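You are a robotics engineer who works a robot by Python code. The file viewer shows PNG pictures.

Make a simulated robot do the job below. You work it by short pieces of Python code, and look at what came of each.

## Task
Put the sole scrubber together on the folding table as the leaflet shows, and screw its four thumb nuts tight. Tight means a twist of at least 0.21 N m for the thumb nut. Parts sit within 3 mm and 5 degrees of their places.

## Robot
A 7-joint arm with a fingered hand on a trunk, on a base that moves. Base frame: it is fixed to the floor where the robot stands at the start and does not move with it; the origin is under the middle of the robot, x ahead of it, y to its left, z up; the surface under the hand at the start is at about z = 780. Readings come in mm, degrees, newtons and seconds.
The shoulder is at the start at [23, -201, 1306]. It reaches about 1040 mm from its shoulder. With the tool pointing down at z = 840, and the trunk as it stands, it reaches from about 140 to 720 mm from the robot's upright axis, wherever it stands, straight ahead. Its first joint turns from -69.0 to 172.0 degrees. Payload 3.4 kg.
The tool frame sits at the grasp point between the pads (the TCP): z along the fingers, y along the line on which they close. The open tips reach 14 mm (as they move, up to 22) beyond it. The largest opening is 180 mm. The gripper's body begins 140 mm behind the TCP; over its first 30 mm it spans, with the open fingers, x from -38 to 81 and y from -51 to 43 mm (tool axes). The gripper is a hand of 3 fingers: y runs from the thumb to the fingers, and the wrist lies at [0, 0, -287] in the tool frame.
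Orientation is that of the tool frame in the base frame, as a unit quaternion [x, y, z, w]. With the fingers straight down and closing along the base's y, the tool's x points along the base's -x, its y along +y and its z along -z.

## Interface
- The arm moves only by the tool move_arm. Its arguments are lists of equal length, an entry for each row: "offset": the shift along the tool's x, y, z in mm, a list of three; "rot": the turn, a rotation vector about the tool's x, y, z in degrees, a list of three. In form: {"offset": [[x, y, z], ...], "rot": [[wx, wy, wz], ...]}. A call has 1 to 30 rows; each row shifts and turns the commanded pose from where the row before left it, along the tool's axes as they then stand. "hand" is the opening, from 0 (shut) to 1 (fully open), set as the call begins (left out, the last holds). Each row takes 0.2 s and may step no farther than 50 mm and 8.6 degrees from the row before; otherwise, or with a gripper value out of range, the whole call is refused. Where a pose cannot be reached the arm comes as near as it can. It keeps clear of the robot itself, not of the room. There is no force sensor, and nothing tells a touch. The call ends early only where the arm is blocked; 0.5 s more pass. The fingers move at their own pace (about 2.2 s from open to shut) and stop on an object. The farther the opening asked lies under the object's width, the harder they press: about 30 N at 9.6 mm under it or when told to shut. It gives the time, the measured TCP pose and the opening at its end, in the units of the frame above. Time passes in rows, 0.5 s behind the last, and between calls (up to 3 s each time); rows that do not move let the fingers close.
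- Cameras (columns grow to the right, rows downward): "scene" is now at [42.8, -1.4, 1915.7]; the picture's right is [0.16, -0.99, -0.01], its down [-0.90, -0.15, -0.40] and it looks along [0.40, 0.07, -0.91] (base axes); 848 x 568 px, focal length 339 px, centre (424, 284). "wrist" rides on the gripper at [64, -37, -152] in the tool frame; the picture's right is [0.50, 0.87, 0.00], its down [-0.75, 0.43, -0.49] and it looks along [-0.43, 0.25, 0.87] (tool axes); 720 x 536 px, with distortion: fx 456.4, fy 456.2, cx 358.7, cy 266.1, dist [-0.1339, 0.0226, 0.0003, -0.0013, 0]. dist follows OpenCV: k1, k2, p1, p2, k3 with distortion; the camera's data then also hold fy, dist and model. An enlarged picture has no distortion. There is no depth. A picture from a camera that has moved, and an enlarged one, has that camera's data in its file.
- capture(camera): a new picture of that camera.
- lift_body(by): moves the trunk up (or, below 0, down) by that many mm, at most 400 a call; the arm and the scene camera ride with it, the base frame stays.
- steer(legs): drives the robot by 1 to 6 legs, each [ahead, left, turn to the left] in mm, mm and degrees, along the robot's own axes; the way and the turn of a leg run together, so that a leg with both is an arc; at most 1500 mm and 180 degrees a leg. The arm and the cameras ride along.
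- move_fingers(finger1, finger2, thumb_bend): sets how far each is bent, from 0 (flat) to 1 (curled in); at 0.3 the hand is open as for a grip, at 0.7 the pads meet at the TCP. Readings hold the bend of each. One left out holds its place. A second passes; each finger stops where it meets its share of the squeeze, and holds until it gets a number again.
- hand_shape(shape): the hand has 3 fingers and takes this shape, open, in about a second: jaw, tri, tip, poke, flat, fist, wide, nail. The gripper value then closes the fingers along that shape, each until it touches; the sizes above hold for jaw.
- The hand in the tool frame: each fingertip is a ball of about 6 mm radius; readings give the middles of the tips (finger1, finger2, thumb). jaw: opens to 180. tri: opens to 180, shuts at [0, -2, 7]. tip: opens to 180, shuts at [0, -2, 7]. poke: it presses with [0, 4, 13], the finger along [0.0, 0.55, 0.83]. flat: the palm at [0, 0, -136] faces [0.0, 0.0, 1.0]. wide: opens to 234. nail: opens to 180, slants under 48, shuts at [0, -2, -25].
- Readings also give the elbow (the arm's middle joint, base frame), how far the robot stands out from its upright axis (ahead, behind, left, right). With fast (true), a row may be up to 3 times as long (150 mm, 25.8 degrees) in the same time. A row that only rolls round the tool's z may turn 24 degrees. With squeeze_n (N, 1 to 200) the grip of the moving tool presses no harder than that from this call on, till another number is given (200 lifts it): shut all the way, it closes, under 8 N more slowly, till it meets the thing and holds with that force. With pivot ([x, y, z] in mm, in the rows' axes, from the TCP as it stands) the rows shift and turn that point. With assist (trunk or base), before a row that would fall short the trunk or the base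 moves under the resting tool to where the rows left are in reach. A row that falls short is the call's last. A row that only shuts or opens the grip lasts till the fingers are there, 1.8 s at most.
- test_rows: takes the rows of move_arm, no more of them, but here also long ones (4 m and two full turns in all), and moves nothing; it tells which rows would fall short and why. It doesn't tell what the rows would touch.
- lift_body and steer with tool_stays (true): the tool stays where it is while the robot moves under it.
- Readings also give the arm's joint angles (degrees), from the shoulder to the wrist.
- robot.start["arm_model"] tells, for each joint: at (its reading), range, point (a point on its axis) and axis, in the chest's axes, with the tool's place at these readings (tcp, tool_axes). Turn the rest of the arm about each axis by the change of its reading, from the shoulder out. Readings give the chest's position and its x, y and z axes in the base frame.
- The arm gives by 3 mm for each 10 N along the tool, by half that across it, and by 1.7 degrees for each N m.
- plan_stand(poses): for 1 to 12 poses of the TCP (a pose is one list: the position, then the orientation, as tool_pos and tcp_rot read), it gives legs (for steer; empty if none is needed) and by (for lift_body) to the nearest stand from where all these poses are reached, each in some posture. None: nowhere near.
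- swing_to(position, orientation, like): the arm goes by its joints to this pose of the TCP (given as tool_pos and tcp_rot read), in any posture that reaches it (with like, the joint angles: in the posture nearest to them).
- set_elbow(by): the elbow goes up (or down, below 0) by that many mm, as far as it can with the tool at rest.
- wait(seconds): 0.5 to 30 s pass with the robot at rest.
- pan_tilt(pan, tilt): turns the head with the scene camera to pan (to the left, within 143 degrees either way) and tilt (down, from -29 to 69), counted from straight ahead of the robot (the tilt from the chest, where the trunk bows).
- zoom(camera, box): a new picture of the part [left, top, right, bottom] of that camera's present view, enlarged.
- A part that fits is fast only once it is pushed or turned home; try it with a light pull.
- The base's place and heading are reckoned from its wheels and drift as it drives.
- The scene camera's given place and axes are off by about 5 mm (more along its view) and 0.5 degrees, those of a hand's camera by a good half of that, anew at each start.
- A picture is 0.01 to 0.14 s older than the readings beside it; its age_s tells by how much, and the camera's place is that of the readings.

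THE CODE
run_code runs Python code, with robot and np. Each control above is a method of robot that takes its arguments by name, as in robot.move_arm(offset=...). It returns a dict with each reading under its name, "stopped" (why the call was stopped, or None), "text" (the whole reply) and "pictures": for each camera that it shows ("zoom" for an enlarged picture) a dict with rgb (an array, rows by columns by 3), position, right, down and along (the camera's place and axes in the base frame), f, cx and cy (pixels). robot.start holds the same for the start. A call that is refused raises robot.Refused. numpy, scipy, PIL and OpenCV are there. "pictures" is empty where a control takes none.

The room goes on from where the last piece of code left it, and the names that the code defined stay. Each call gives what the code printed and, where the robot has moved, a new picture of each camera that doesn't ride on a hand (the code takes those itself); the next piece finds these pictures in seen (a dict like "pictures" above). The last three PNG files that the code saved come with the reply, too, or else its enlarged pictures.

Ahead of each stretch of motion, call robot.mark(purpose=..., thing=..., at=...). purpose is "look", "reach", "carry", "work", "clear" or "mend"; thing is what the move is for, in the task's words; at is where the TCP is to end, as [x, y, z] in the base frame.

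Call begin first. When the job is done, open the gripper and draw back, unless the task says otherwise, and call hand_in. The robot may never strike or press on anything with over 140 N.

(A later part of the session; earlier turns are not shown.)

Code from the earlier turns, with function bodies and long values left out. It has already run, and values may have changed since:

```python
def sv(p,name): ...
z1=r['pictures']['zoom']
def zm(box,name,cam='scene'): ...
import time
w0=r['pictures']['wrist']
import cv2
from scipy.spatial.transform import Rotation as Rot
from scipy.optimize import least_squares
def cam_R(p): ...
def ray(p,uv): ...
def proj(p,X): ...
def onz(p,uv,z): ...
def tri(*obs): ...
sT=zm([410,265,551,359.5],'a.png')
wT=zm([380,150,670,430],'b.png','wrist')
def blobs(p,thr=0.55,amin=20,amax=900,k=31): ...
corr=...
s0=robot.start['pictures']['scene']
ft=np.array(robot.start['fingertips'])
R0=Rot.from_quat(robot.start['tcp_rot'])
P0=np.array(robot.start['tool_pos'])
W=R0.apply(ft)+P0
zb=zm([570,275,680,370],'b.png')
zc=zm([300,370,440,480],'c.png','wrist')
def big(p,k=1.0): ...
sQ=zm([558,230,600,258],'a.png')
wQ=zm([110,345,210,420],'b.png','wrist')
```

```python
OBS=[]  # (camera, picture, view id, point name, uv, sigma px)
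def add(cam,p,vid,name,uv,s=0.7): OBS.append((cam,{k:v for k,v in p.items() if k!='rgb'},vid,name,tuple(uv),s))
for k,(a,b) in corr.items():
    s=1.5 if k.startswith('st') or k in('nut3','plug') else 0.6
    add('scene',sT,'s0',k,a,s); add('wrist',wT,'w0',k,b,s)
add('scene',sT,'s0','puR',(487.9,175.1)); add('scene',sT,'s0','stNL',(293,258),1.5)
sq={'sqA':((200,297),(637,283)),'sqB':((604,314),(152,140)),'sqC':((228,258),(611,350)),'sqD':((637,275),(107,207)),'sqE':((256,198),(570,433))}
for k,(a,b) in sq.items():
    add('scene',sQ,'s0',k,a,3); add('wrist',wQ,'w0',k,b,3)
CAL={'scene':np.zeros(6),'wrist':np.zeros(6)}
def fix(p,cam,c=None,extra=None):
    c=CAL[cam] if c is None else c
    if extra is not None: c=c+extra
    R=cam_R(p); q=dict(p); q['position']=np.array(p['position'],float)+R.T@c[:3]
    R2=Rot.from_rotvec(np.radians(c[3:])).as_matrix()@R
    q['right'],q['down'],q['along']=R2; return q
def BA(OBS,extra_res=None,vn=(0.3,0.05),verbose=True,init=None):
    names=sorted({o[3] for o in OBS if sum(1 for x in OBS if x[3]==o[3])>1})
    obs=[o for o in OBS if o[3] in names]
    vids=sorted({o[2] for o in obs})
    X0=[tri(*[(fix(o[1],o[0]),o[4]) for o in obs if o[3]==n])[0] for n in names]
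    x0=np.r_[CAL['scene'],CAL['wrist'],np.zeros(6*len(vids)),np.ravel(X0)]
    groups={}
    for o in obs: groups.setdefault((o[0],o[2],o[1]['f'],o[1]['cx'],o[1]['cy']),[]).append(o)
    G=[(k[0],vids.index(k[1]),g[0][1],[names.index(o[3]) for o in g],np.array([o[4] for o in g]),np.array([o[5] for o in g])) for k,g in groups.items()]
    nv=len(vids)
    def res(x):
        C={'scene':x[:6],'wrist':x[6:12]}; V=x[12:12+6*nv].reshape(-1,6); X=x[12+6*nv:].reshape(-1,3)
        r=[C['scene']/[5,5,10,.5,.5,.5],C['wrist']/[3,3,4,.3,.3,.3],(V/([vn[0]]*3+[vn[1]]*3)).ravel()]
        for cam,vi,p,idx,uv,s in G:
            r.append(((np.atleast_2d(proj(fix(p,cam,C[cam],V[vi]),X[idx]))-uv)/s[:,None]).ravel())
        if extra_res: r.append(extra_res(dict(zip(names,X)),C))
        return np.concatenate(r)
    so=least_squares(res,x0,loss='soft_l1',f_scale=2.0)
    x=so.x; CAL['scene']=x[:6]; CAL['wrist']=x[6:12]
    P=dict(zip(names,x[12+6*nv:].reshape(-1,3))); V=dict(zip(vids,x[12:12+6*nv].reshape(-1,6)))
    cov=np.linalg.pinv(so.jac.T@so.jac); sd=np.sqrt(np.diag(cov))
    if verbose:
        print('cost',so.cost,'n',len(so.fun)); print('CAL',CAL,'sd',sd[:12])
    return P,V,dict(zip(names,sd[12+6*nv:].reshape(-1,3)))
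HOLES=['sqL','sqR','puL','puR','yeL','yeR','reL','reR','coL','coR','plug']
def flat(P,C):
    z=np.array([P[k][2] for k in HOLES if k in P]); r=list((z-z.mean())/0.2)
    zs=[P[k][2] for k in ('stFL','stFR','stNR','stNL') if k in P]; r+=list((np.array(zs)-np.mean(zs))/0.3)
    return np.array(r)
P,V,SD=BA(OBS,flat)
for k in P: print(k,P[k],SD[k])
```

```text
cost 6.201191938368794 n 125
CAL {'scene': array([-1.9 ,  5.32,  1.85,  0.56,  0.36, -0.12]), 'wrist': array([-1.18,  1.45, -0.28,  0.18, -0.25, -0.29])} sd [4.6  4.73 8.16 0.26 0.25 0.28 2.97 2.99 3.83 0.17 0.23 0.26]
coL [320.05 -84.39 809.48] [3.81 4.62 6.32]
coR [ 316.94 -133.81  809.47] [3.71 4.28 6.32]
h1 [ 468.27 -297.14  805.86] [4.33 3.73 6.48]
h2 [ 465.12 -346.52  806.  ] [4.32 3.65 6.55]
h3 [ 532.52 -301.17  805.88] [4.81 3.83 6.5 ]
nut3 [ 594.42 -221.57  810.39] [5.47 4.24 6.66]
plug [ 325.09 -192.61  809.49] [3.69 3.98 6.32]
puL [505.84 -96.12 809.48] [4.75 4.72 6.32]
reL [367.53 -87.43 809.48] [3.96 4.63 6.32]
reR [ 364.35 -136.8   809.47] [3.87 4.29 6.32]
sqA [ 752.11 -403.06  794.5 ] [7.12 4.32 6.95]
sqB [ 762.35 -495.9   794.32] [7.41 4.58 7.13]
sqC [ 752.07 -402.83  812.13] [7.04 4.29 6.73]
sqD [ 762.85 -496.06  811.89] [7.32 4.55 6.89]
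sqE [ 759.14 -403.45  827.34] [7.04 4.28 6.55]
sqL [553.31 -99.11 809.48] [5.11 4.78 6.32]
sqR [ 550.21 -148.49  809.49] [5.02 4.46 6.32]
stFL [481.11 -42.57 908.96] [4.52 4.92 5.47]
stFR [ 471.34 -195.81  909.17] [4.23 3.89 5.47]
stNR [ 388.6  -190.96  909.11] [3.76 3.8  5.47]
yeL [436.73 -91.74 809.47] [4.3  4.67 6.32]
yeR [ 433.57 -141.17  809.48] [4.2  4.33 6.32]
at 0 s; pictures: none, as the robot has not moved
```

```python
AM=robot.start['arm_model']
def Rdown(yaw,tilt=None):
    # yaw 0: tool y along base +y; positive yaw turns about base +z
    R=Rot.from_euler('z',yaw,degrees=True)*Rot.from_quat([0,1,0,0])
    if tilt is not None: R=Rot.from_rotvec(np.radians(tilt))*R
    return R
def pose(p,R): return [float(v) for v in p]+[float(v) for v in R.as_quat()]
def FK(q,st):
    M=np.eye(3); t=np.zeros(3); pts=[]
    for i in range(7):
        a=np.array(AM['axis'][i]); a=a/np.linalg.norm(a); p=np.array(AM['point'][i])
        pts.append(M@p+t)
        Ri=Rot.from_rotvec(a*np.radians(q[i]-AM['at'][i])).as_matrix()
        t=M@(p-Ri@p)+t; M=M@Ri
    C=np.array(st['chest axes']).T; c=np.array(st['chest position'])
    tcp=C@(M@np.array(AM['tcp'])+t)+c; R=C@M@np.array(AM['tool_axes']).T
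    return tcp,Rot.from_matrix(R),[C@p+c for p in pts]
S=robot.start
print(FK(S['joint angles'],S)[0],FK(S['joint angles'],S)[1].as_quat(),FK(S['joint angles'],S)[2])
print(robot.plan_stand(poses=[pose([757,-450,805],Rdown(96)),pose([757,-450,880],Rdown(96)),pose([552,-124,815],Rdown(86.4)),pose([318,-109,815],Rdown(86.4))])['text'])
print(robot.plan_stand(poses=[pose([757,-450,805],Rdown(96))])['text'])
print(robot.plan_stand(poses=[pose([830,390,790],Rdown(90))])['text'])
r=robot.test_rows(offset=[[-400,-50,250]],rot=[[0,0,-96]]); print(r)
r=robot.test_rows(offset=[[-200,250,250]],rot=[[0,0,-96]]); print(r)
sB=zm([370,370,510,464],'a.png')
wB=zm([440,0,720,210],'b.png','wrist')
```

```text
[ 344.93 -391.58 1071.64] [ 0.  1. -0.  0.] [array([  23.71, -125.81, 1306.16]), array([  23.72, -200.71, 1306.11]), array([  21.93, -316.13, 1307.77]), array([  49.53, -585.87, 1315.94]), array([ 164.03, -561.14, 1331.43]), array([ 344.73, -389.85, 1358.78]), array([ 344.71, -390.15, 1303.78])]
legs: [[150.0, -75.0, 0.0]]
by: -100.0
legs: [[150.0, -75.0, 0.0]]
by: -100.0
legs: [[150.0, 150.0, 0.0], [0.0, 0.0, 30.0]]
by: -300.0
{'stopped': None, 'text': 'would fall short: row 1 (row 1: joint 4 at its end (1 is at the shoulder); short by 48.0 mm and 10.0 degrees; the last pose is in reach with the trunk moved by -100.0 mm; with assist the robot looks for a place from which the rows are in reach)\nfingertips at the last pose, as now bent (base frame): [[706.0, -535.0, 813.0], [689.0, -370.0, 813.0], [841.0, -437.0, 813.0]]', 'would fall short': 'row 1 (row 1: joint 4 at its end (1 is at the shoulder); short by 48.0 mm and 10.0 degrees; the last pose is in reach with the trunk moved by -100.0 mm; with assist the robot looks for a place from which the rows are in reach)', 'fingertips at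 the last pose, as now bent (base frame)': [[706.0, -535.0, 813.0], [689.0, -370.0, 813.0], [841.0, -437.0, 813.0]], 'pictures': {}}
{'stopped': None, 'text': 'every row is in reach\nfingertips at the last pose, as now bent (base frame): [[506.0, -235.0, 813.0], [489.0, -70.0, 813.0], [641.0, -137.0, 813.0]]', 'every row is in reach': '', 'fingertips at the last pose, as now bent (base frame)': [[506.0, -235.0, 813.0], [489.0, -70.0, 813.0], [641.0, -137.0, 813.0]], 'pictures': {}}
at 0 s; pictures: scene, a.png, b.png
```

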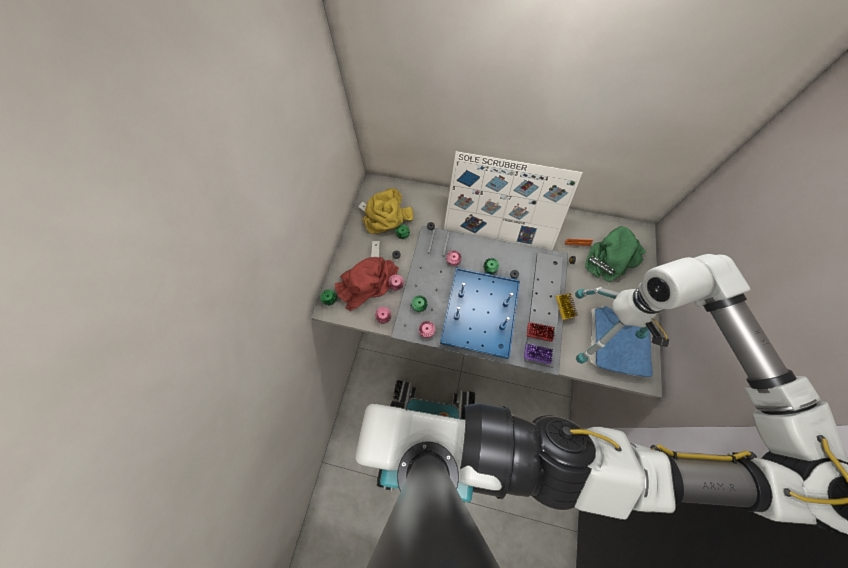

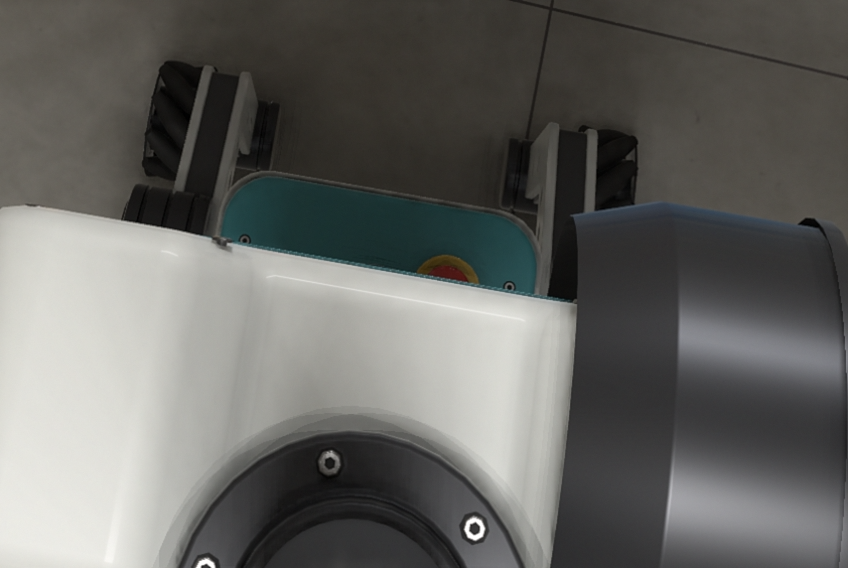

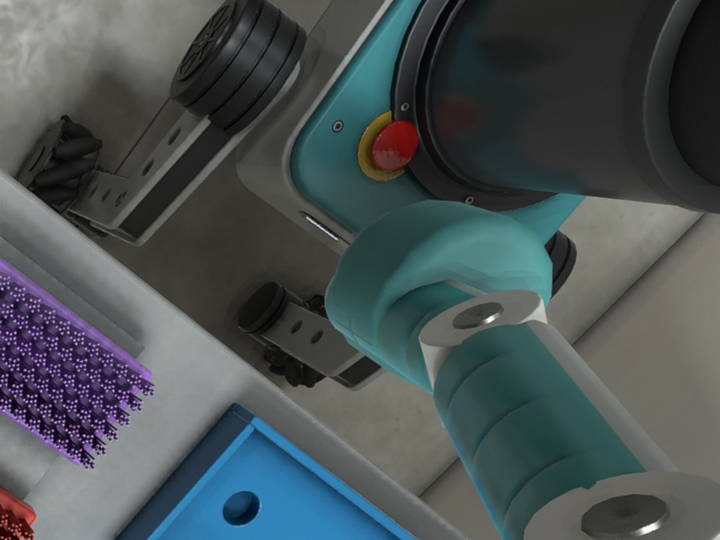

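```python
from scipy.spatial.transform import Slerp
ST=dict(robot.start); LOG=[]
def upd(r,show=True):
    global ST
    ST={k:v for k,v in r.items() if k not in('pictures','text')}; LOG.append(ST)
    if show: print('t',r['time'],'stop',r['stopped'],'pos',r['tool_pos'],'yaw/tilt',yt(Rot.from_quat(r['tcp_rot'])),'gap',r['finger_gap'],'bend',r['bend'],'\n  tips',r['fingertips'],'\n  q',r['joint angles'],'elb',r['elbow'],'base',r['robot x, y, heading'],'chest',r['chest position'])
    return r
def yt(R):
    z=R.apply([0,0,1]); ax=np.cross([0,0,-1],z); s=np.linalg.norm(ax); tv=ax/s*np.arctan2(s,-z[2]) if s>1e-9 else np.zeros(3)
    y=(Rot.from_rotvec(-tv)*R).apply([0,1,0]); return round(float(np.degrees(np.arctan2(-y[0],y[1]))),2),np.round(np.degrees(tv),2).tolist()
def cur(): return np.array(ST['tool_pos'],float),Rot.from_quat(ST['tcp_rot'])
def plan(wps,v=40,w=7.5,blend=40,start=None,vend=0.25):
    p0,R0=start or cur()
    Ps=[p0]+[np.array(x[0],float) for x in wps]; Rs=[R0]+[x[1] for x in wps]
    dp=[];dr=[]
    for i in range(len(wps)):
        n=max(2,int(np.ceil(max(np.linalg.norm(Ps[i+1]-Ps[i]),(Rs[i].inv()*Rs[i+1]).magnitude()*57.3*v/w))))
        ts=np.linspace(0,1,n,endpoint=False)
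        dp+=[Ps[i]+(Ps[i+1]-Ps[i])*t for t in ts]; dr+=list(Slerp([0,1],Rot.concatenate([Rs[i],Rs[i+1]]))(ts).as_quat())
    dp.append(Ps[-1]); dr.append(Rs[-1].as_quat()); dp=np.array(dp); dr=np.array(dr)
    for i in range(1,len(dr)):
        if dr[i]@dr[i-1]<0: dr[i]*=-1
    N=len(dp); sp=dp.copy(); sr=dr.copy()
    if len(wps)>1 and blend>0:
        for i in range(N):
            k=int(min(blend,i,N-1-i)); sp[i]=dp[i-k:i+k+1].mean(0); sr[i]=dr[i-k:i+k+1].mean(0)
    RR=Rot.from_quat(sr)
    ds=np.maximum(np.linalg.norm(np.diff(sp,axis=0),axis=1)/v,(RR[:-1].inv()*RR[1:]).magnitude()*57.3/w)+1e-9
    s=np.r_[0,np.cumsum(ds)]; L=s[-1]
    n=1
    while True:
        prof=np.minimum(1,np.minimum(0.45+0.35*np.arange(n),vend+0.25*np.arange(n)[::-1]))
        if prof.sum()>=L: break
        n+=1
    ss=np.cumsum(prof)/prof.sum()*L
    out=[(np.array([np.interp(x,s,sp[:,j]) for j in range(3)]),Rot.from_quat([np.interp(x,s,sr[:,j]) for j in range(4)])) for x in ss]
    off=[];rot=[];p,R=p0,R0
    for p2,R2 in out:
        off.append(R.inv().apply(p2-p).tolist()); rot.append(np.degrees((R.inv()*R2).as_rotvec()).tolist()); p,R=p2,R2
    return off,rot,out
def go(wps,hand=None,squeeze=None,test=True,show=True,**k):
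    off,rot,out=plan(wps,**k)
    if test:
        t=robot.test_rows(offset=off[:30],rot=rot[:30])
        if 'every row' not in t['text']: print('NOT MOVED:',t['text']); raise RuntimeError('reach')
    for i in range(0,len(off),30):
        a=dict(offset=off[i:i+30],rot=rot[i:i+30])
        if hand is not None and i==0: a['hand']=hand
        if squeeze is not None and i==0: a['squeeze_n']=squeeze
        r=upd(robot.move_arm(**a),show and i+30>=len(off))
        if r['stopped']: print('STOPPED',r['stopped'],r['text']); break
    return r
def rel(d,n=1,hand=None,squeeze=None,show=True):
    p,R=cur(); o=(R.inv().apply(np.array(d,float))/n).tolist()
    a=dict(offset=[o]*n,rot=[[0,0,0]]*n)
    if hand is not None: a['hand']=hand
    if squeeze is not None: a['squeeze_n']=squeeze
    return upd(robot.move_arm(**a),show)
def cap(cam,name=None):
    p=robot.capture(camera=cam)['pictures'][cam]
    if name: sv(p,name)
    return p
def zat(cam,X,half,name=None):
    # enlarged picture round a base-frame point; half = half width in px of the plain picture
    p=fix(cap(cam),cam); u,v=proj(p,X); H,Wd=p['rgb'].shape[:2]; hv=half*H/Wd
    u=min(max(u,half),Wd-half); v=min(max(v,hv),H-hv)
    z=robot.zoom(camera=cam,box=[float(u-half),float(v-hv),float(u+half),float(v+hv)])['pictures']['zoom']
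    if name: sv(z,name)
    return z
robot.mark(purpose='reach',thing='orange squeegee',at=[757,-450,805])
r=upd(robot.steer(legs=[[110,0,0]])); print(r['text'])
w1=cap('wrist','a.png')
s1T=zat('scene',[440,-160,810],70,'b.png')
w1T=zat('wrist',[440,-130,830],150,'c.png')
```

```text
t 1.5 stop None pos [457.7, -398.9, 1066.7] yaw/tilt (-0.0, [0.0, 0.11, 0.0]) gap 179.9 bend [0.3, 0.3, 0.3] 
  tips [[82.3, 47.8, 7.6], [-82.9, 47.8, 7.1], [0.2, -95.8, 7.2]] 
  q [48.8, 91.3, -40.2, 118.6, -85.7, 96.6, 117.9] elb [161.2, -587.4, 1318.2] base [109.7, -2.3, -0.1] chest [117.8, -9.6, 1305.1]
time: 1.5
tool_pos: [457.7, -398.9, 1066.7]
tcp_rot: [0.0, 1.0, 0.0, -0.001]
finger_gap: 179.9
shape: jaw
bend: [0.3, 0.3, 0.3]
fingertips: [[82.3, 47.8, 7.6], [-82.9, 47.8, 7.1], [0.2, -95.8, 7.2]]
joint angles: [48.8, 91.3, -40.2, 118.6, -85.7, 96.6, 117.9]
elbow: [161.2, -587.4, 1318.2]
trunk travel left (down, up): [-412.0, 130.0]
robot x, y, heading: [109.7, -2.3, -0.1]
stands out: [439.0, 277.0, 238.0, 664.0]
chest position: [117.8, -9.6, 1305.1]
chest axes: [[0.9999, -0.0007, -0.0136], [0.0008, 1.0, 0.006], [0.0136, -0.006, 0.9999]]
head pan, tilt: [9.5, 66.2]
at 1 s; pictures: scene, a.png, b.png, c.png
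```

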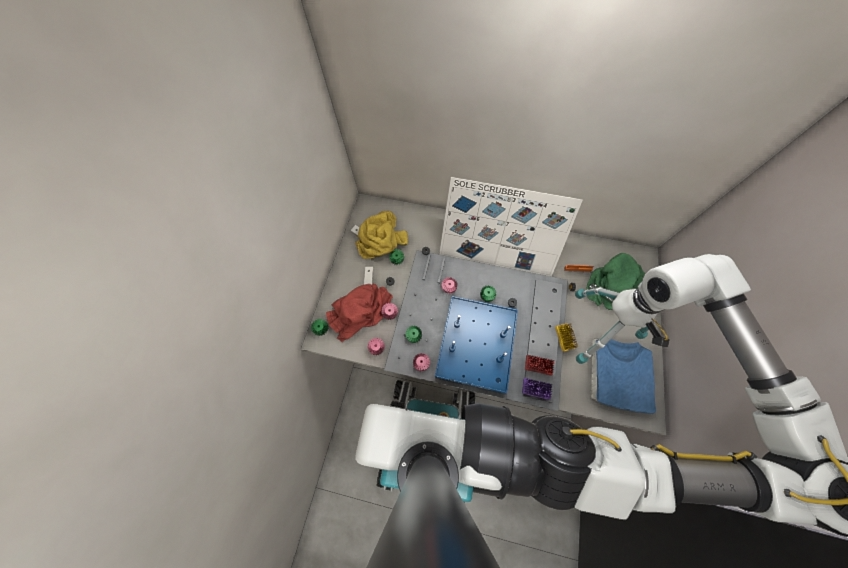

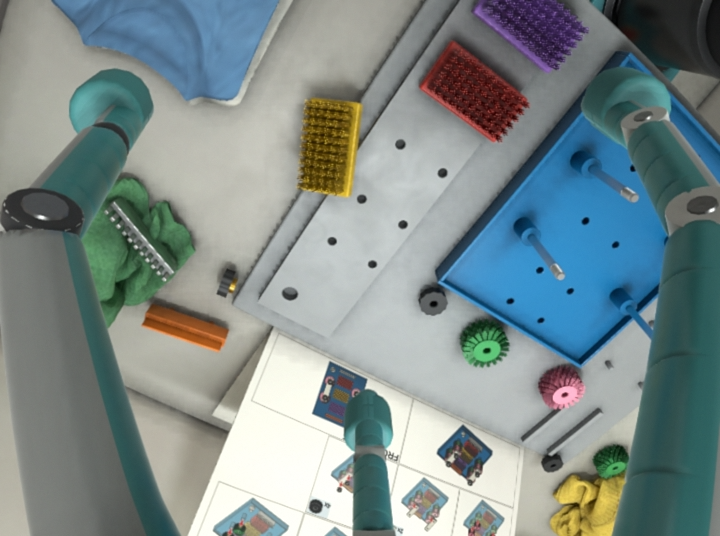

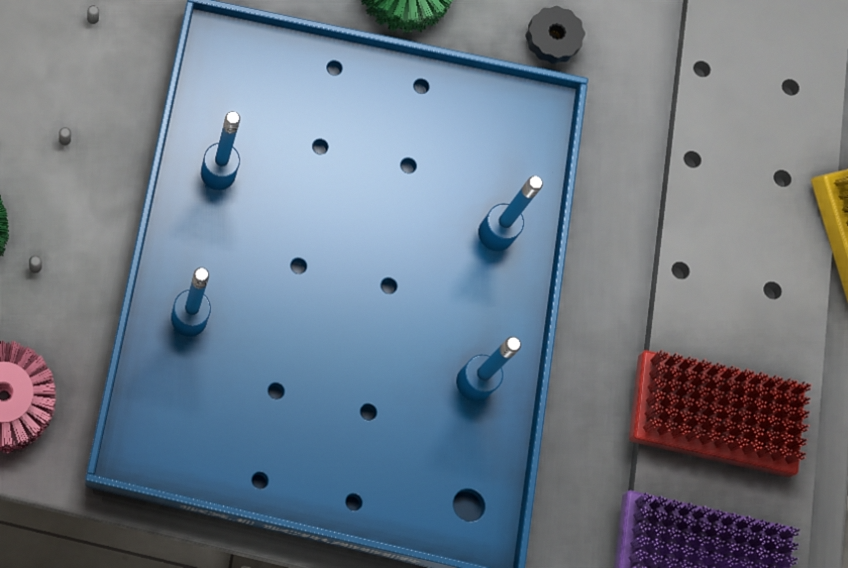

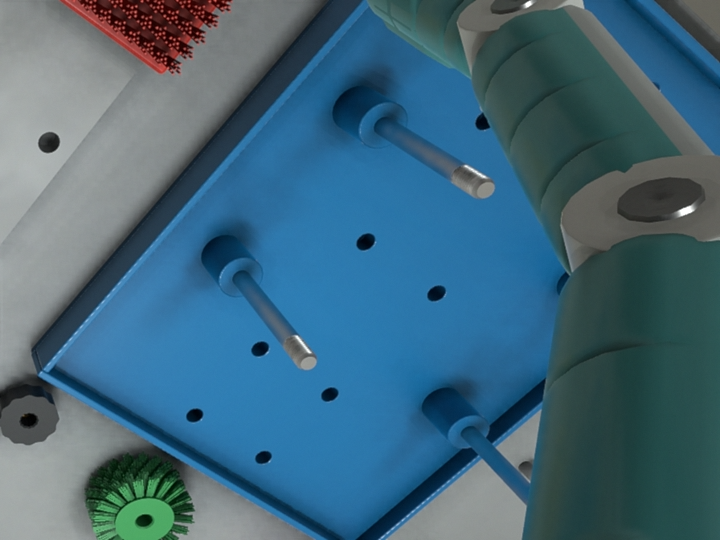

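```python
za=zm([560,230,690,317],'a.png')
zb=zm([570,320,690,440],'b.png')
zc=zm([290,185,460,370],'c.png')
```

```text
at 1 s; pictures: a.png, b.png, c.png
```

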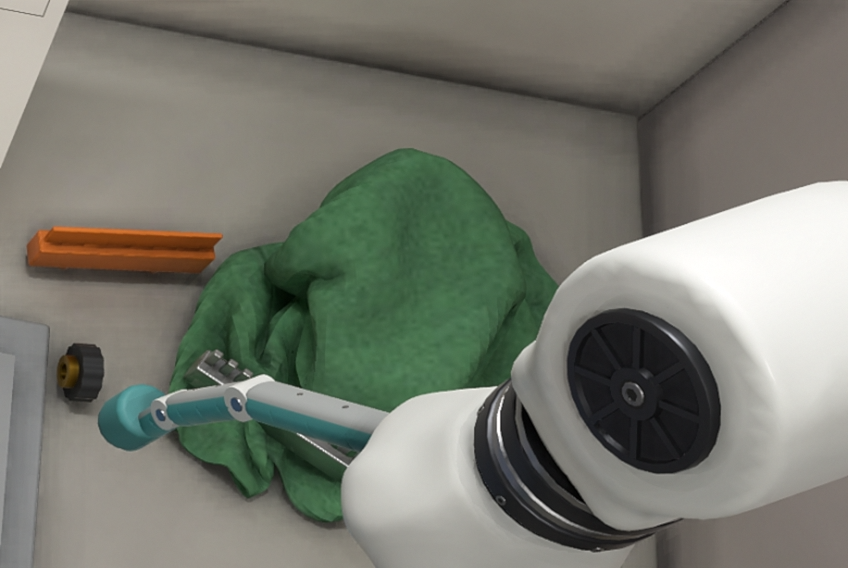

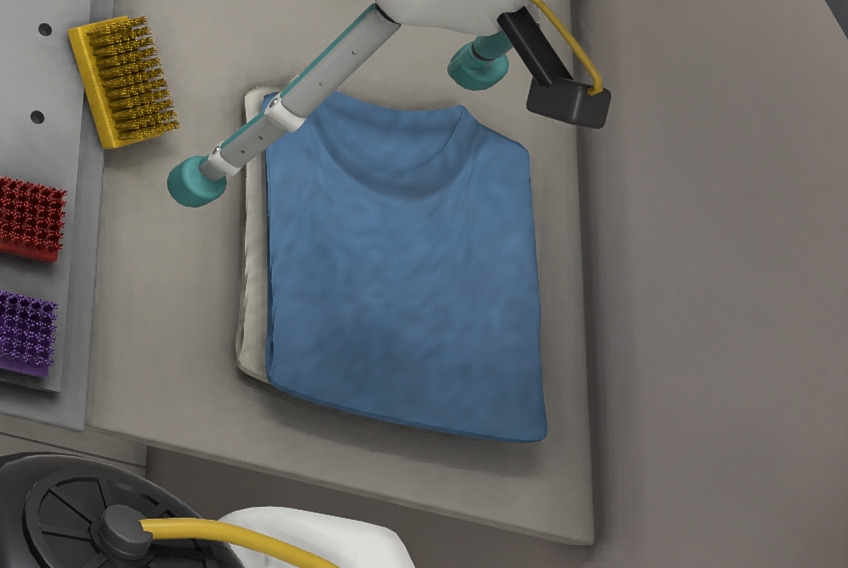

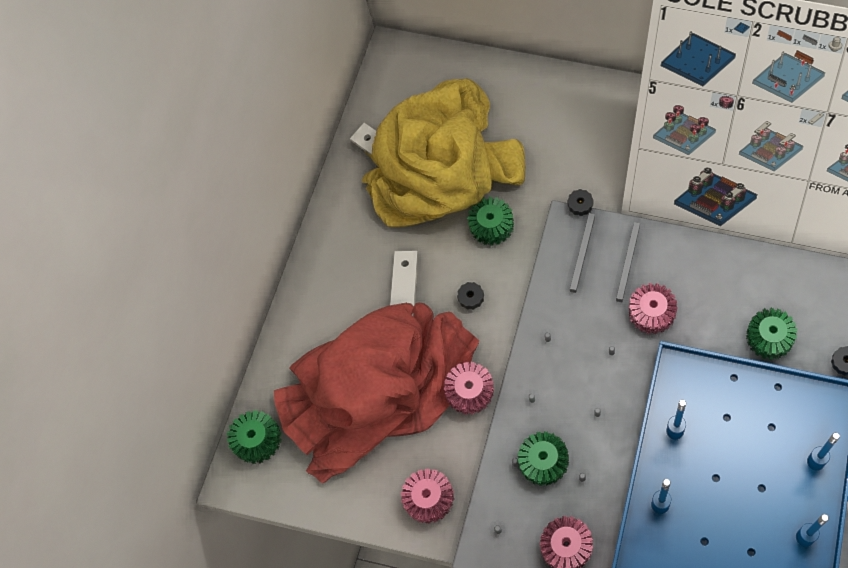

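```python
KEY='fingertips at the last pose, as now bent (base frame)'
def tips_at(off): return np.array(robot.test_rows(offset=[list(map(float,off))],rot=[[0,0,0]])[KEY])
t=time.time(); print(tips_at([0,0,0]),time.time()-t)
rng=np.random.default_rng(0)
offs=rng.uniform(-60,60,(12,3)); T=np.array([tips_at(o) for o in offs]); ft=np.array(ST['fingertips'])
def fitcmd(offs,T,ft,R0):
    def res(x): 
        R=R0*Rot.from_rotvec(x[3:6]); return (np.array([R.apply(ft+o) for o in offs])+x[:3]-T).ravel()
    so=least_squares(res,np.r_[ST['tool_pos'],0,0,0]); return so.x[:3],R0*Rot.from_rotvec(so.x[3:6]),so.fun.std()
p,R,e=fitcmd(offs,T,ft,cur()[1]); print(p,yt(R),e,ST['tool_pos'])
for w,st in((w0,robot.start),(w1,ST)):
    Rr=Rot.from_quat(st['tcp_rot']); print(Rr.inv().apply(np.array(w['position'])-st['tool_pos']),Rr.inv().apply(cam_R(w)))
print(s1T['position'],s0['position'])
wQ1=zat('wrist',[757,-450,810],60,'a.png')
wC1=zat('wrist',[650,-510,820],70,'b.png')
wN1=zat('wrist',[660,-385,795],60,'c.png')
print([b for b in blobs(s1T,0.6,120,800,k=61) if abs(b[2]-b[3])<4]); print([b for b in blobs(w1T,0.6,90,800,k=61)])
```

```text
[[ 374. -349. 1063.]
 [ 540. -349. 1063.]
 [ 457. -493. 1063.]] 0.1257781982421875
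[ 456.77 -396.76 1070.  ] (0.04, [0.11, 0.13, 0.0]) 0.37918598836945006 [457.7, -398.9, 1066.7]
[  65.   -37.7 -151.7] [[ 0.5   0.87 -0.  ]
 [-0.75  0.44 -0.49]
 [-0.43  0.25  0.87]]
[  63.91  -35.7  -153.07] [[ 0.5   0.87 -0.  ]
 [-0.75  0.43 -0.49]
 [-0.43  0.25  0.87]]
[ 156.1   -1.4 1915.6] [  42.8   -1.4 1915.7]
[([556.8, 31.1], 202, 17, 16), ([334.2, 66.8], 161, 15, 13), ([701.5, 68.5], 205, 17, 16), ([421.1, 85.1], 166, 16, 14), ([790.0, 86.8], 211, 17, 16), ([320.0, 145.2], 170, 16, 14), ([692.0, 158.8], 217, 17, 17), ([408.4, 164.3], 170, 17, 15), ([782.1, 177.8], 218, 17, 17), ([298.5, 264.5], 179, 16, 15), ([680.1, 269.9], 230, 17, 17), ([388.7, 284.7], 187, 16, 15), ([772.1, 289.9], 238, 17, 17), ([183.1, 335.7], 623, 35, 37), ([275.7, 390.2], 200, 16, 16), ([368.1, 411.3], 208, 17, 16), ([259.7, 479.6], 212, 16, 16), ([469.8, 500.5], 539, 32, 29), ([353.5, 501.4], 210, 16, 16), ([780.1, 543.9], 304, 30, 27)]
[([106.9, 13.3], 199, 35, 27), ([691.9, 29.2], 625, 65, 61), ([207.6, 17.6], 90, 18, 16), ([165.2, 51.3], 283, 29, 38), ([143.6, 40.5], 95, 19, 13), ([183.1, 47.2], 94, 16, 14), ([343.6, 101.2], 365, 31, 39), ([481.6, 122.3], 159, 15, 17), ([48.5, 142.0], 343, 22, 21), ([464.0, 173.5], 177, 22, 15), ([691.2, 185.0], 120, 22, 14), ([214.2, 247.0], 439, 36, 30), ([365.4, 241.4], 227, 18, 16), ([436.0, 293.0], 203, 17, 15), ([296.0, 347.6], 220, 30, 24), ([259.6, 348.5], 185, 17, 14), ([329.4, 394.0], 170, 16, 13), ([436.0, 397.3], 361, 36, 25), ([194.3, 414.9], 171, 16, 13), ([28.7, 420.1], 196, 18, 15), ([162.0, 465.3], 713, 51, 51), ([262.9, 456.9], 151, 15, 13), ([128.5, 463.0], 185, 22, 30), ([173.5, 487.7], 134, 22, 21), ([181.5, 507.5], 423, 26, 31), ([143.8, 520.3], 165, 17, 13), ([173.8, 531.8], 142, 25, 16)]
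at 1 s; pictures: scene, a.png, b.png, c.png
```

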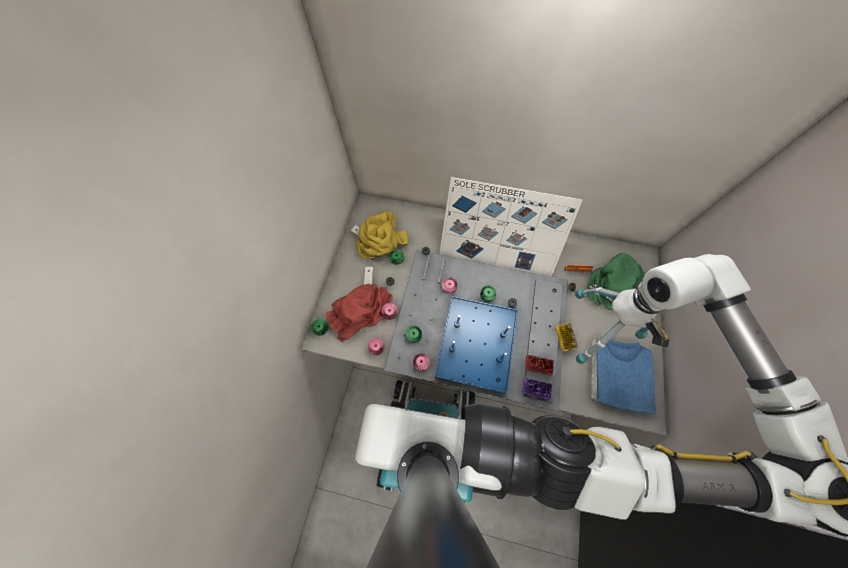

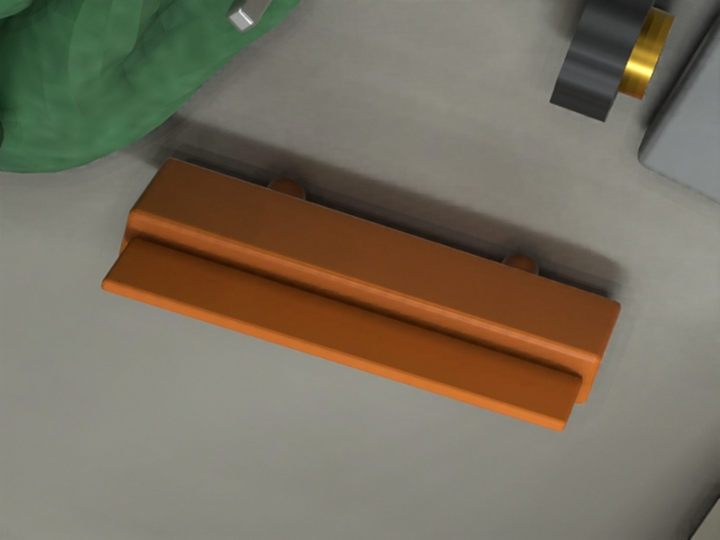

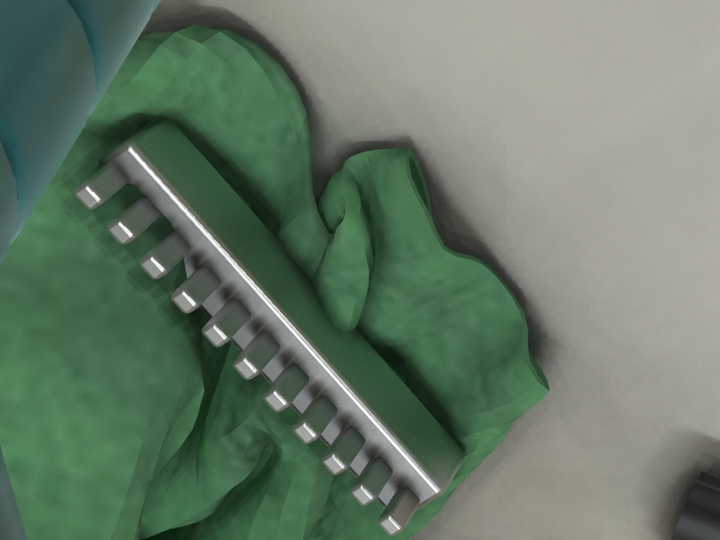

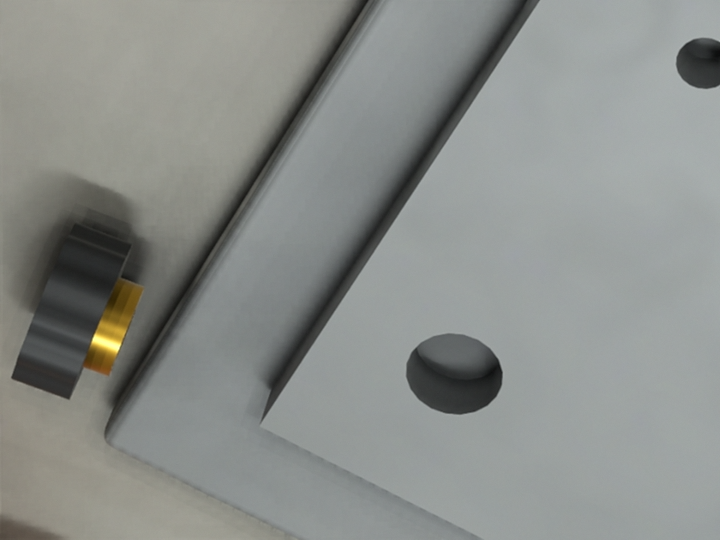

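```python
from scipy.ndimage import map_coordinates, gaussian_filter
def samp(p,X,sig=0.7):
    uv=np.atleast_2d(proj(p,X.reshape(-1,3)))
    im=p.get('_f')
    if im is None: im=gaussian_filter(p['rgb'].astype(np.float32),(sig,sig,0))
    return np.stack([map_coordinates(im[:,:,c],[uv[:,1],uv[:,0]],order=1,mode='nearest') for c in range(3)],-1).reshape(X.shape[:-1]+(3,))
def fit_circle(p,X0,r0,search=3.0,band=1.0,sign=0,ang=None,fixr=False,N=np.array([0,0,1.])):
    # circle of radius about r0 in the level plane through X0; returns centre, radius, rms, share of inliers
    p=dict(p); p['_f']=gaussian_filter(p['rgb'].astype(np.float32),(0.7,0.7,0))
    X0=np.array(X0,float); a=np.linspace(0,2*np.pi,72,endpoint=False) if ang is None else np.radians(np.linspace(ang[0],ang[1],60))
    N=np.array(N,float); e1=np.cross([0,1,0],N); e1/=np.linalg.norm(e1); e2=np.cross(N,e1)
    U=np.cos(a)[:,None]*e1+np.sin(a)[:,None]*e2
    def grad(Xa,Xb):
        d=samp(p,Xa)-samp(p,Xb)
        return np.linalg.norm(d,axis=-1) if sign==0 else np.maximum(0,sign*d.sum(-1))/1.7
    g=np.arange(-search,search+.01,0.3); C=np.array([X0+x*e1+y*e2 for x in g for y in g])
    sc=np.sqrt(grad(C[:,None]+U*(r0+0.45),C[:,None]+U*(r0-0.45))).mean(1); c=C[sc.argmax()]; r=r0
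    for it in range(2):
        rr=np.arange(r-band,r+band+.001,0.04); Xs=c+U[:,None]*rr[None,:,None]
        G=grad(Xs+U[:,None]*0.15,Xs-U[:,None]*0.15)*np.exp(-((rr-r)/band)**2/2); i=G.argmax(1); wgt=np.sqrt(G.max(1)/(G.max(1).mean()+1e-9)); E=c+U*rr[i][:,None]
        f=lambda x:(np.linalg.norm(E-(c+x[0]*e1+x[1]*e2),axis=1)-(r0 if fixr else x[2]))*wgt
        so=least_squares(f,[0,0,r],loss='cauchy',f_scale=0.1); c=c+so.x[0]*e1+so.x[1]*e2; r=r0 if fixr else so.x[2]; band=max(band*0.6,0.4)
    return c,r,float(np.median(abs(so.fun))),float((abs(so.fun)<0.25).mean())
def inview(p,X,m=8):
    u,v=proj(p,X); H,Wd=p['rgb'].shape[:2]; return m<u<Wd-m and m<v<H-m
P['puR']=P['sqR']+P['puL']-P['sqL']; P['stNL']=P['stNR']+P['stFL']-P['stFR']
OBS=[]
def addholes(cam,p,vid,names,P,search=3,skip=(),s=0.15,quiet=False):
    q=fix(p,cam)
    for k in names:
        if k in skip or not inview(q,P[k]): continue
        r0=8.8 if k=='plug' else (3.4 if k.startswith('st') else 4.4)
        c,r,e,fr=fit_circle(q,P[k],r0,search,sign=-1 if k.startswith('st') else 1)
        ok=fr>0.6 and abs(r-r0)<0.7
        if not quiet: print(vid,k,(c-P[k])[:2],round(r,2),round(e,2),round(fr,2),ok)
        if ok:
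            mmpx=np.linalg.norm(c-q['position'])/q['f']; add(cam,p,vid,k,proj(q,c),max(s/mmpx,0.3))
ALL=HOLES+['h1','h2','h3','stFL','stFR','stNR','stNL']
addholes('scene',sT,'s0',ALL,P); addholes('wrist',wT,'w0',ALL,P,skip=('stNL','puR'))
addholes('scene',s1T,'s1',ALL,P,search=5); addholes('wrist',w1T,'w1',ALL,P,search=5,skip=('stNL','stFL','reL','reR','coL','coR','plug'))
```

```text
s0 sqL [-0.03 -0.03] 4.4 0.03 1.0 True
s0 sqR [-0.06 -0.03] 4.39 0.02 1.0 True
s0 puL [-0.01 -0.01] 4.44 0.03 1.0 True
s0 puR [-0.03 -0.04] 4.43 0.04 1.0 True
s0 yeL [-0.05 -0.01] 4.45 0.02 1.0 True
s0 yeR [ 0.   -0.01] 4.47 0.02 1.0 True
s0 reL [0.03 0.03] 4.44 0.03 1.0 True
s0 reR [ 0.16 -0.02] 4.39 0.02 1.0 True
s0 coL [ 0.17 -0.02] 4.4 0.02 1.0 True
s0 coR [0.17 0.02] 4.39 0.03 1.0 True
s0 plug [ 0.06 -0.17] 8.45 0.04 1.0 True
s0 h1 [ 0.13 -0.04] 4.72 0.04 1.0 True
s0 h2 [ 0.06 -0.04] 4.68 0.04 1.0 True
s0 h3 [ 0.11 -0.05] 4.65 0.04 1.0 True
s0 stFL [0.94 0.62] 3.05 0.03 1.0 True
s0 stFR [ 0.93 -0.36] 3.13 0.04 1.0 True
s0 stNR [ 0.54 -0.07] 3.05 0.05 1.0 True
s0 stNL [0.53 0.94] 3.03 0.04 1.0 True
w0 sqL [ 0.06 -0.03] 4.17 0.04 1.0 True
w0 sqR [0.08 0.  ] 4.19 0.03 1.0 True
w0 puL [ 0.03 -0.09] 4.15 0.03 1.0 True
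w0 yeL [-0.02 -0.06] 4.19 0.03 1.0 True
w0 yeR [-0.03 -0.02] 4.19 0.04 1.0 True
w0 reL [-0.05 -0.1 ] 4.19 0.03 1.0 True
w0 reR [-0.03 -0.06] 4.23 0.03 1.0 True
w0 coL [-0.1  -0.17] 4.17 0.03 1.0 True
w0 coR [-0.07 -0.07] 4.25 0.03 1.0 True
w0 plug [-0.09 -0.36] 8.26 0.03 1.0 True
w0 h1 [-0.03 -0.08] 4.6 0.04 1.0 True
w0 h2 [-0.01 -0.12] 4.66 0.03 1.0 True
w0 h3 [ 0.05 -0.06] 4.55 0.04 1.0 True
w0 stFL [-1.37 -3.23] 2.82 0.05 0.86 True
w0 stFR [0.85 0.52] 3.04 0.04 1.0 True
w0 stNR [0.3  0.89] 3.02 0.05 1.0 True
s1 sqL [2.38 0.09] 4.48 0.03 1.0 True
s1 sqR [2.44 0.08] 4.48 0.03 1.0 True
s1 puL [2.42 0.03] 4.51 0.03 1.0 True
s1 puR [2.47 0.01] 4.51 0.04 1.0 True
s1 yeL [ 2.46 -0.1 ] 4.5 0.03 1.0 True
s1 yeR [ 2.66 -0.11] 4.45 0.03 1.0 True
s1 reL [ 2.64 -0.13] 4.38 0.02 1.0 True
s1 reR [ 2.73 -0.18] 4.38 0.03 1.0 True
s1 coL [ 2.73 -0.23] 4.33 0.02 1.0 True
s1 coR [ 2.77 -0.25] 4.31 0.03 1.0 True
s1 plug [ 2.76 -0.52] 8.37 0.05 1.0 True
s1 h1 [ 2.95 -0.18] 4.69 0.03 1.0 True
s1 h2 [ 2.99 -0.21] 4.69 0.04 1.0 True
s1 h3 [ 2.84 -0.13] 4.7 0.04 1.0 True
s1 stFL [3.26 0.65] 3.03 0.04 1.0 True
s1 stFR [ 3.58 -0.49] 3.06 0.03 1.0 True
s1 stNR [ 3.21 -0.19] 3.02 0.03 1.0 True
s1 stNL [3.04 0.97] 3.02 0.04 1.0 True
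w1 sqL [3.05 0.76] 4.2 0.04 1.0 True
w1 sqR [3.05 0.92] 4.24 0.03 1.0 True
w1 puL [3.12 0.73] 4.19 0.03 1.0 True
w1 puR [3.09 0.79] 4.21 0.03 1.0 True
w1 yeL [3.18 0.69] 4.19 0.03 1.0 True
w1 yeR [3.18 0.8 ] 4.21 0.03 1.0 True
w1 h1 [3.17 1.04] 4.75 0.04 1.0 True
w1 stFR [3.56 1.19] 2.98 0.04 1.0 True
w1 stNR [3.22 1.53] 2.98 0.02 1.0 True
at 1 s; pictures: none, as the robot has not moved
```

```python
EPOCH={'s0':0,'w0':0,'s1':1,'w1':1}; NOW=1
def BA(OBS,extra_res=None,vn={'scene':(0.5,0.04),'wrist':(0.6,0.06)},verbose=True):
    cnt={}
    for o in OBS: cnt.setdefault(o[3],set()).add(o[2])
    names=sorted(k for k in cnt if len(cnt[k])>1)
    obs=[o for o in OBS if o[3] in names]
    vids=sorted({o[2] for o in obs}); vcam={o[2]:o[0] for o in obs}
    eps=sorted({EPOCH.get(v,NOW) for v in vids}-{NOW})
    X0=[tri(*[(fix(o[1],o[0]),o[4]) for o in obs if o[3]==n])[0] for n in names]
    nv=len(vids); ne=len(eps)
    x0=np.r_[CAL['scene'],CAL['wrist'],np.zeros(6*nv+3*ne),np.ravel(X0)]
    groups={}
    for o in obs: groups.setdefault((o[0],o[2],o[1]['f'],o[1]['cx'],o[1]['cy']),[]).append(o)
    G=[(k[0],vids.index(k[1]),g[0][1],[names.index(o[3]) for o in g],np.array([o[4] for o in g]),np.array([o[5] for o in g]),EPOCH.get(k[1],NOW)) for k,g in groups.items()]
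    VS=np.array([[vn[vcam[v]][0]]*3+[vn[vcam[v]][1]]*3 for v in vids])
    def res(x):
        C={'scene':x[:6],'wrist':x[6:12]}; V=x[12:12+6*nv].reshape(-1,6); E=x[12+6*nv:12+6*nv+3*ne].reshape(-1,3); X=x[12+6*nv+3*ne:].reshape(-1,3)
        r=[C['scene']/[5,5,10,.5,.5,.5],C['wrist']/[3,3,4,.3,.3,.3],(V/VS).ravel(),(E/[6,6,.6]).ravel()]
        for cam,vi,p,idx,uv,s,ep in G:
            Y=X[idx]
            if ep!=NOW:
                e=E[eps.index(ep)]; Y=Rot.from_euler('z',e[2],degrees=True).apply(Y)+[e[0],e[1],0]
            r.append(((np.atleast_2d(proj(fix(p,cam,C[cam],V[vi]),Y))-uv)/s[:,None]).ravel())
        if extra_res: r.append(extra_res(dict(zip(names,X)),C))
        return np.concatenate(r)
    so=least_squares(res,x0,loss='soft_l1',f_scale=2.0,x_scale='jac',max_nfev=60)
    x=so.x; CAL['scene']=x[:6]; CAL['wrist']=x[6:12]
    P=dict(zip(names,x[12+6*nv+3*ne:].reshape(-1,3))); V=dict(zip(vids,x[12:12+6*nv].reshape(-1,6)))
    cov=np.linalg.pinv(so.jac.T@so.jac); sd=np.sqrt(np.diag(cov))
    if verbose:
        print('cost',round(so.cost,1),'n',len(so.fun)); print('CAL',CAL,'\n sd',sd[:12],'epochs',x[12+6*nv:12+6*nv+3*ne])
    return P,V,dict(zip(names,sd[12+6*nv+3*ne:].reshape(-1,3)))
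OBS=[o for o in OBS if not(o[2]=='w0' and o[3]=='stFL')]
for k,(a,b) in sq.items():
    add('scene',sQ,'s0',k,a,3); add('wrist',wQ,'w0',k,b,3)
for k,a in dict(sqA=(620,305),sqB=(170,158),sqC=(600,357),sqD=(131,210),sqE=(564,430)).items(): add('wrist',wQ1,'w1',k,a,3)
P2,V,SD=BA(OBS,flat); P.update(P2)
for k in P2: print(k,P[k],SD[k])
s1=cap('scene')
print('leaflet TR',tri((fix(z1,'scene'),(772,141)),(fix(s1,'scene'),(582.5,198.5))))
print('leaflet BR',tri((fix(w1,'wrist'),(272,329)),(fix(s1,'scene'),(553,276))))
print('back foot',onz(fix(w1,'wrist'),(213,413),782))
print('far wall',onz(fix(s1,'scene'),(661,247),782),onz(fix(s1,'scene'),(358,193),782))
```

```text
cost 7.5 n 204
CAL {'scene': array([-1.71,  6.2 , -0.26,  0.47,  0.44, -0.19]), 'wrist': array([-1.19,  1.68,  0.09,  0.11, -0.21, -0.28])} 
 sd [4.36 3.59 7.43 0.11 0.19 0.26 2.92 2.95 3.78 0.1  0.18 0.25] epochs [-2.74 -0.36 -0.06]
coL [323.22 -82.78 807.39] [3.45 4.03 6.04]
coR [ 320.12 -132.33  807.43] [3.37 3.74 6.04]
h1 [ 471.88 -296.08  804.04] [3.38 3.24 6.11]
h2 [ 468.78 -345.64  804.04] [3.38 3.2  6.14]
h3 [ 536.31 -300.12  804.07] [3.66 3.31 6.12]
plug [ 328.25 -191.54  807.41] [3.28 3.46 6.04]
puL [509.53 -94.45 807.36] [3.7  4.09 6.05]
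puR [ 506.39 -143.98  807.41] [3.62 3.8  6.05]
reL [370.81 -85.77 807.37] [3.42 4.02 6.04]
reR [ 367.68 -135.31  807.43] [3.34 3.73 6.04]
sqA [ 756.84 -402.14  792.37] [5.39 3.76 6.46]
sqB [ 766.79 -495.11  792.44] [5.64 4.01 6.58]
sqC [ 756.71 -401.97  809.98] [5.37 3.74 6.29]
sqD [ 767.48 -495.43  809.88] [5.61 4.   6.4 ]
sqE [ 763.91 -402.61  825.27] [5.4  3.75 6.15]
sqL [557.14 -97.43 807.36] [3.91 4.14 6.05]
sqR [ 554.   -146.94  807.44] [3.83 3.85 6.05]
stFL [484.92 -40.2  908.72] [3.66 4.28 5.27]
stFR [ 475.19 -194.81  908.73] [3.4  3.4  5.26]
stNL [401.67 -35.02 908.68] [3.49 4.24 5.27]
stNR [ 391.96 -189.63  908.69] [3.24 3.36 5.26]
yeL [440.17 -90.1  807.37] [3.5  4.05 6.05]
yeR [ 437.03 -139.66  807.44] [3.41 3.75 6.04]
leaflet TR (array([ 930.04, -391.28,  985.08]), [0.54, 0.54])
leaflet BR (array([ 724.81, -359.01,  798.52]), [0.19, 0.19])
back foot [ 914.42 -368.06  782.  ]
far wall [ 918.69 -762.32  782.  ] [988.18 431.41 782.  ]
at 1 s; pictures: none, as the robot has not moved
```

```python
def sync(n=24):
    global CMD,FT
    offs=rng.uniform(-900,900,(n,3)); rots=rng.uniform(-100,100,(n,3))
    T=np.array([robot.test_rows(offset=[o.tolist()],rot=[r.tolist()])[KEY] for o,r in zip(offs,rots)])
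    p0,R0=np.array(ST['tool_pos']),Rot.from_quat(ST['tcp_rot']); RR=Rot.from_rotvec(np.radians(rots)).as_matrix()
    def res(x):
        R=(R0*Rot.from_rotvec(x[3:6])).as_matrix(); f=x[6:].reshape(3,3)
        return ((np.einsum('nij,kj->nki',RR,f)+offs[:,None])@R.T+x[:3]-T).ravel()
    so=least_squares(res,np.r_[p0,0,0,0,np.ravel(ST['fingertips'])])
    CMD=(so.x[:3],R0*Rot.from_rotvec(so.x[3:6])); FT=so.x[6:].reshape(3,3)
    print('CMD',CMD[0],yt(CMD[1]),'res',round(so.fun.std(),2),'FT',FT.round(1).tolist())
sync()
def cur(): return CMD[0].copy(),CMD[1]
def rows(off,rot,show=True,**a):
    global CMD
    r=robot.move_arm(offset=[list(map(float,o)) for o in off],rot=[list(map(float,o)) for o in rot],**a)
    p,R=CMD
    for o,w in zip(off,rot): p=p+R.apply(np.array(o,float)); R=R*Rot.from_rotvec(np.radians(w))
    CMD=(p,R); upd(r,show)
    if show: print('  cmd',p,yt(R),'meas-cmd',np.array(r['tool_pos'])-p,np.degrees((Rot.from_quat(r['tcp_rot'])*R.inv()).as_rotvec()))
    ST['cmd']=(p.copy(),R)
    if r['stopped']: print('STOPPED',r['text']); sync(); raise RuntimeError('stopped')
    return r
def go(wps,hand=None,squeeze=None,test=True,show=True,**k):
    off,rot,out=plan(wps,**k)
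    if test:
        t=robot.test_rows(offset=off[:30],rot=rot[:30])
        if 'every row' not in t['text']: print('NOT MOVED:',t['text']); raise RuntimeError('reach')
    for i in range(0,len(off),30):
        a={}
        if hand is not None and i==0: a['hand']=float(hand)
        if squeeze is not None and i==0: a['squeeze_n']=squeeze
        r=rows(off[i:i+30],rot[i:i+30],show and i+30>=len(off),**a)
    return r
def rel(d,n=1,hand=None,squeeze=None,show=True,hold=0):
    p,R=cur(); o=(R.inv().apply(np.array(d,float))/n).tolist(); a={}
    if hand is not None: a['hand']=float(hand)
    if squeeze is not None: a['squeeze_n']=squeeze
    return rows([o]*n+[[0,0,0]]*hold,[[0,0,0]]*(n+hold),show,**a)
def grip(hand,squeeze=None): return rel([0,0,0],1,hand,squeeze)
robot.mark(purpose='reach',thing='orange squeegee',at=[769,-448,808])
go([([769,-448,885],Rdown(96.4))],hand=0.25)
w2=cap('wrist','a.png'); print(CMD[1].inv().apply(w2['position']-CMD[0]))
wQ2=zat('wrist',[769,-448,810],150,'b.png')
sQ2=zat('scene',[769,-448,850],60,'c.png')
```

```text
CMD [ 456.95 -396.9  1069.69] (-0.04, [0.02, -0.0, 0.0]) res 0.28 FT [[83.1, 48.1, 7.0], [-83.0, 48.1, 7.0], [-0.0, -96.1, 7.0]]
t 5.2 stop None pos [770.0, -448.6, 885.3] yaw/tilt (96.49, [-0.02, 0.32, 0.0]) gap 44.5 bend [0.6, 0.6, 0.6] 
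  tips [[25.4, 14.5, 6.1], [-25.3, 13.7, 6.7], [-0.1, -28.0, 6.6]] 
  q [65.0, 43.7, -53.1, 44.6, -116.2, 89.4, -11.4] elb [408.9, -447.5, 1195.4] base [109.6, -2.3, -0.2] chest [118.9, -7.2, 1305.6]
  cmd [ 769. -448.  885.] (96.4, [0.0, 0.0, 0.0]) meas-cmd [ 1.  -0.6  0.3] [-0.02  0.32  0.09]
[  65.14  -37.98 -151.3 ]
at 5 s; pictures: scene, a.png, b.png, c.png
```

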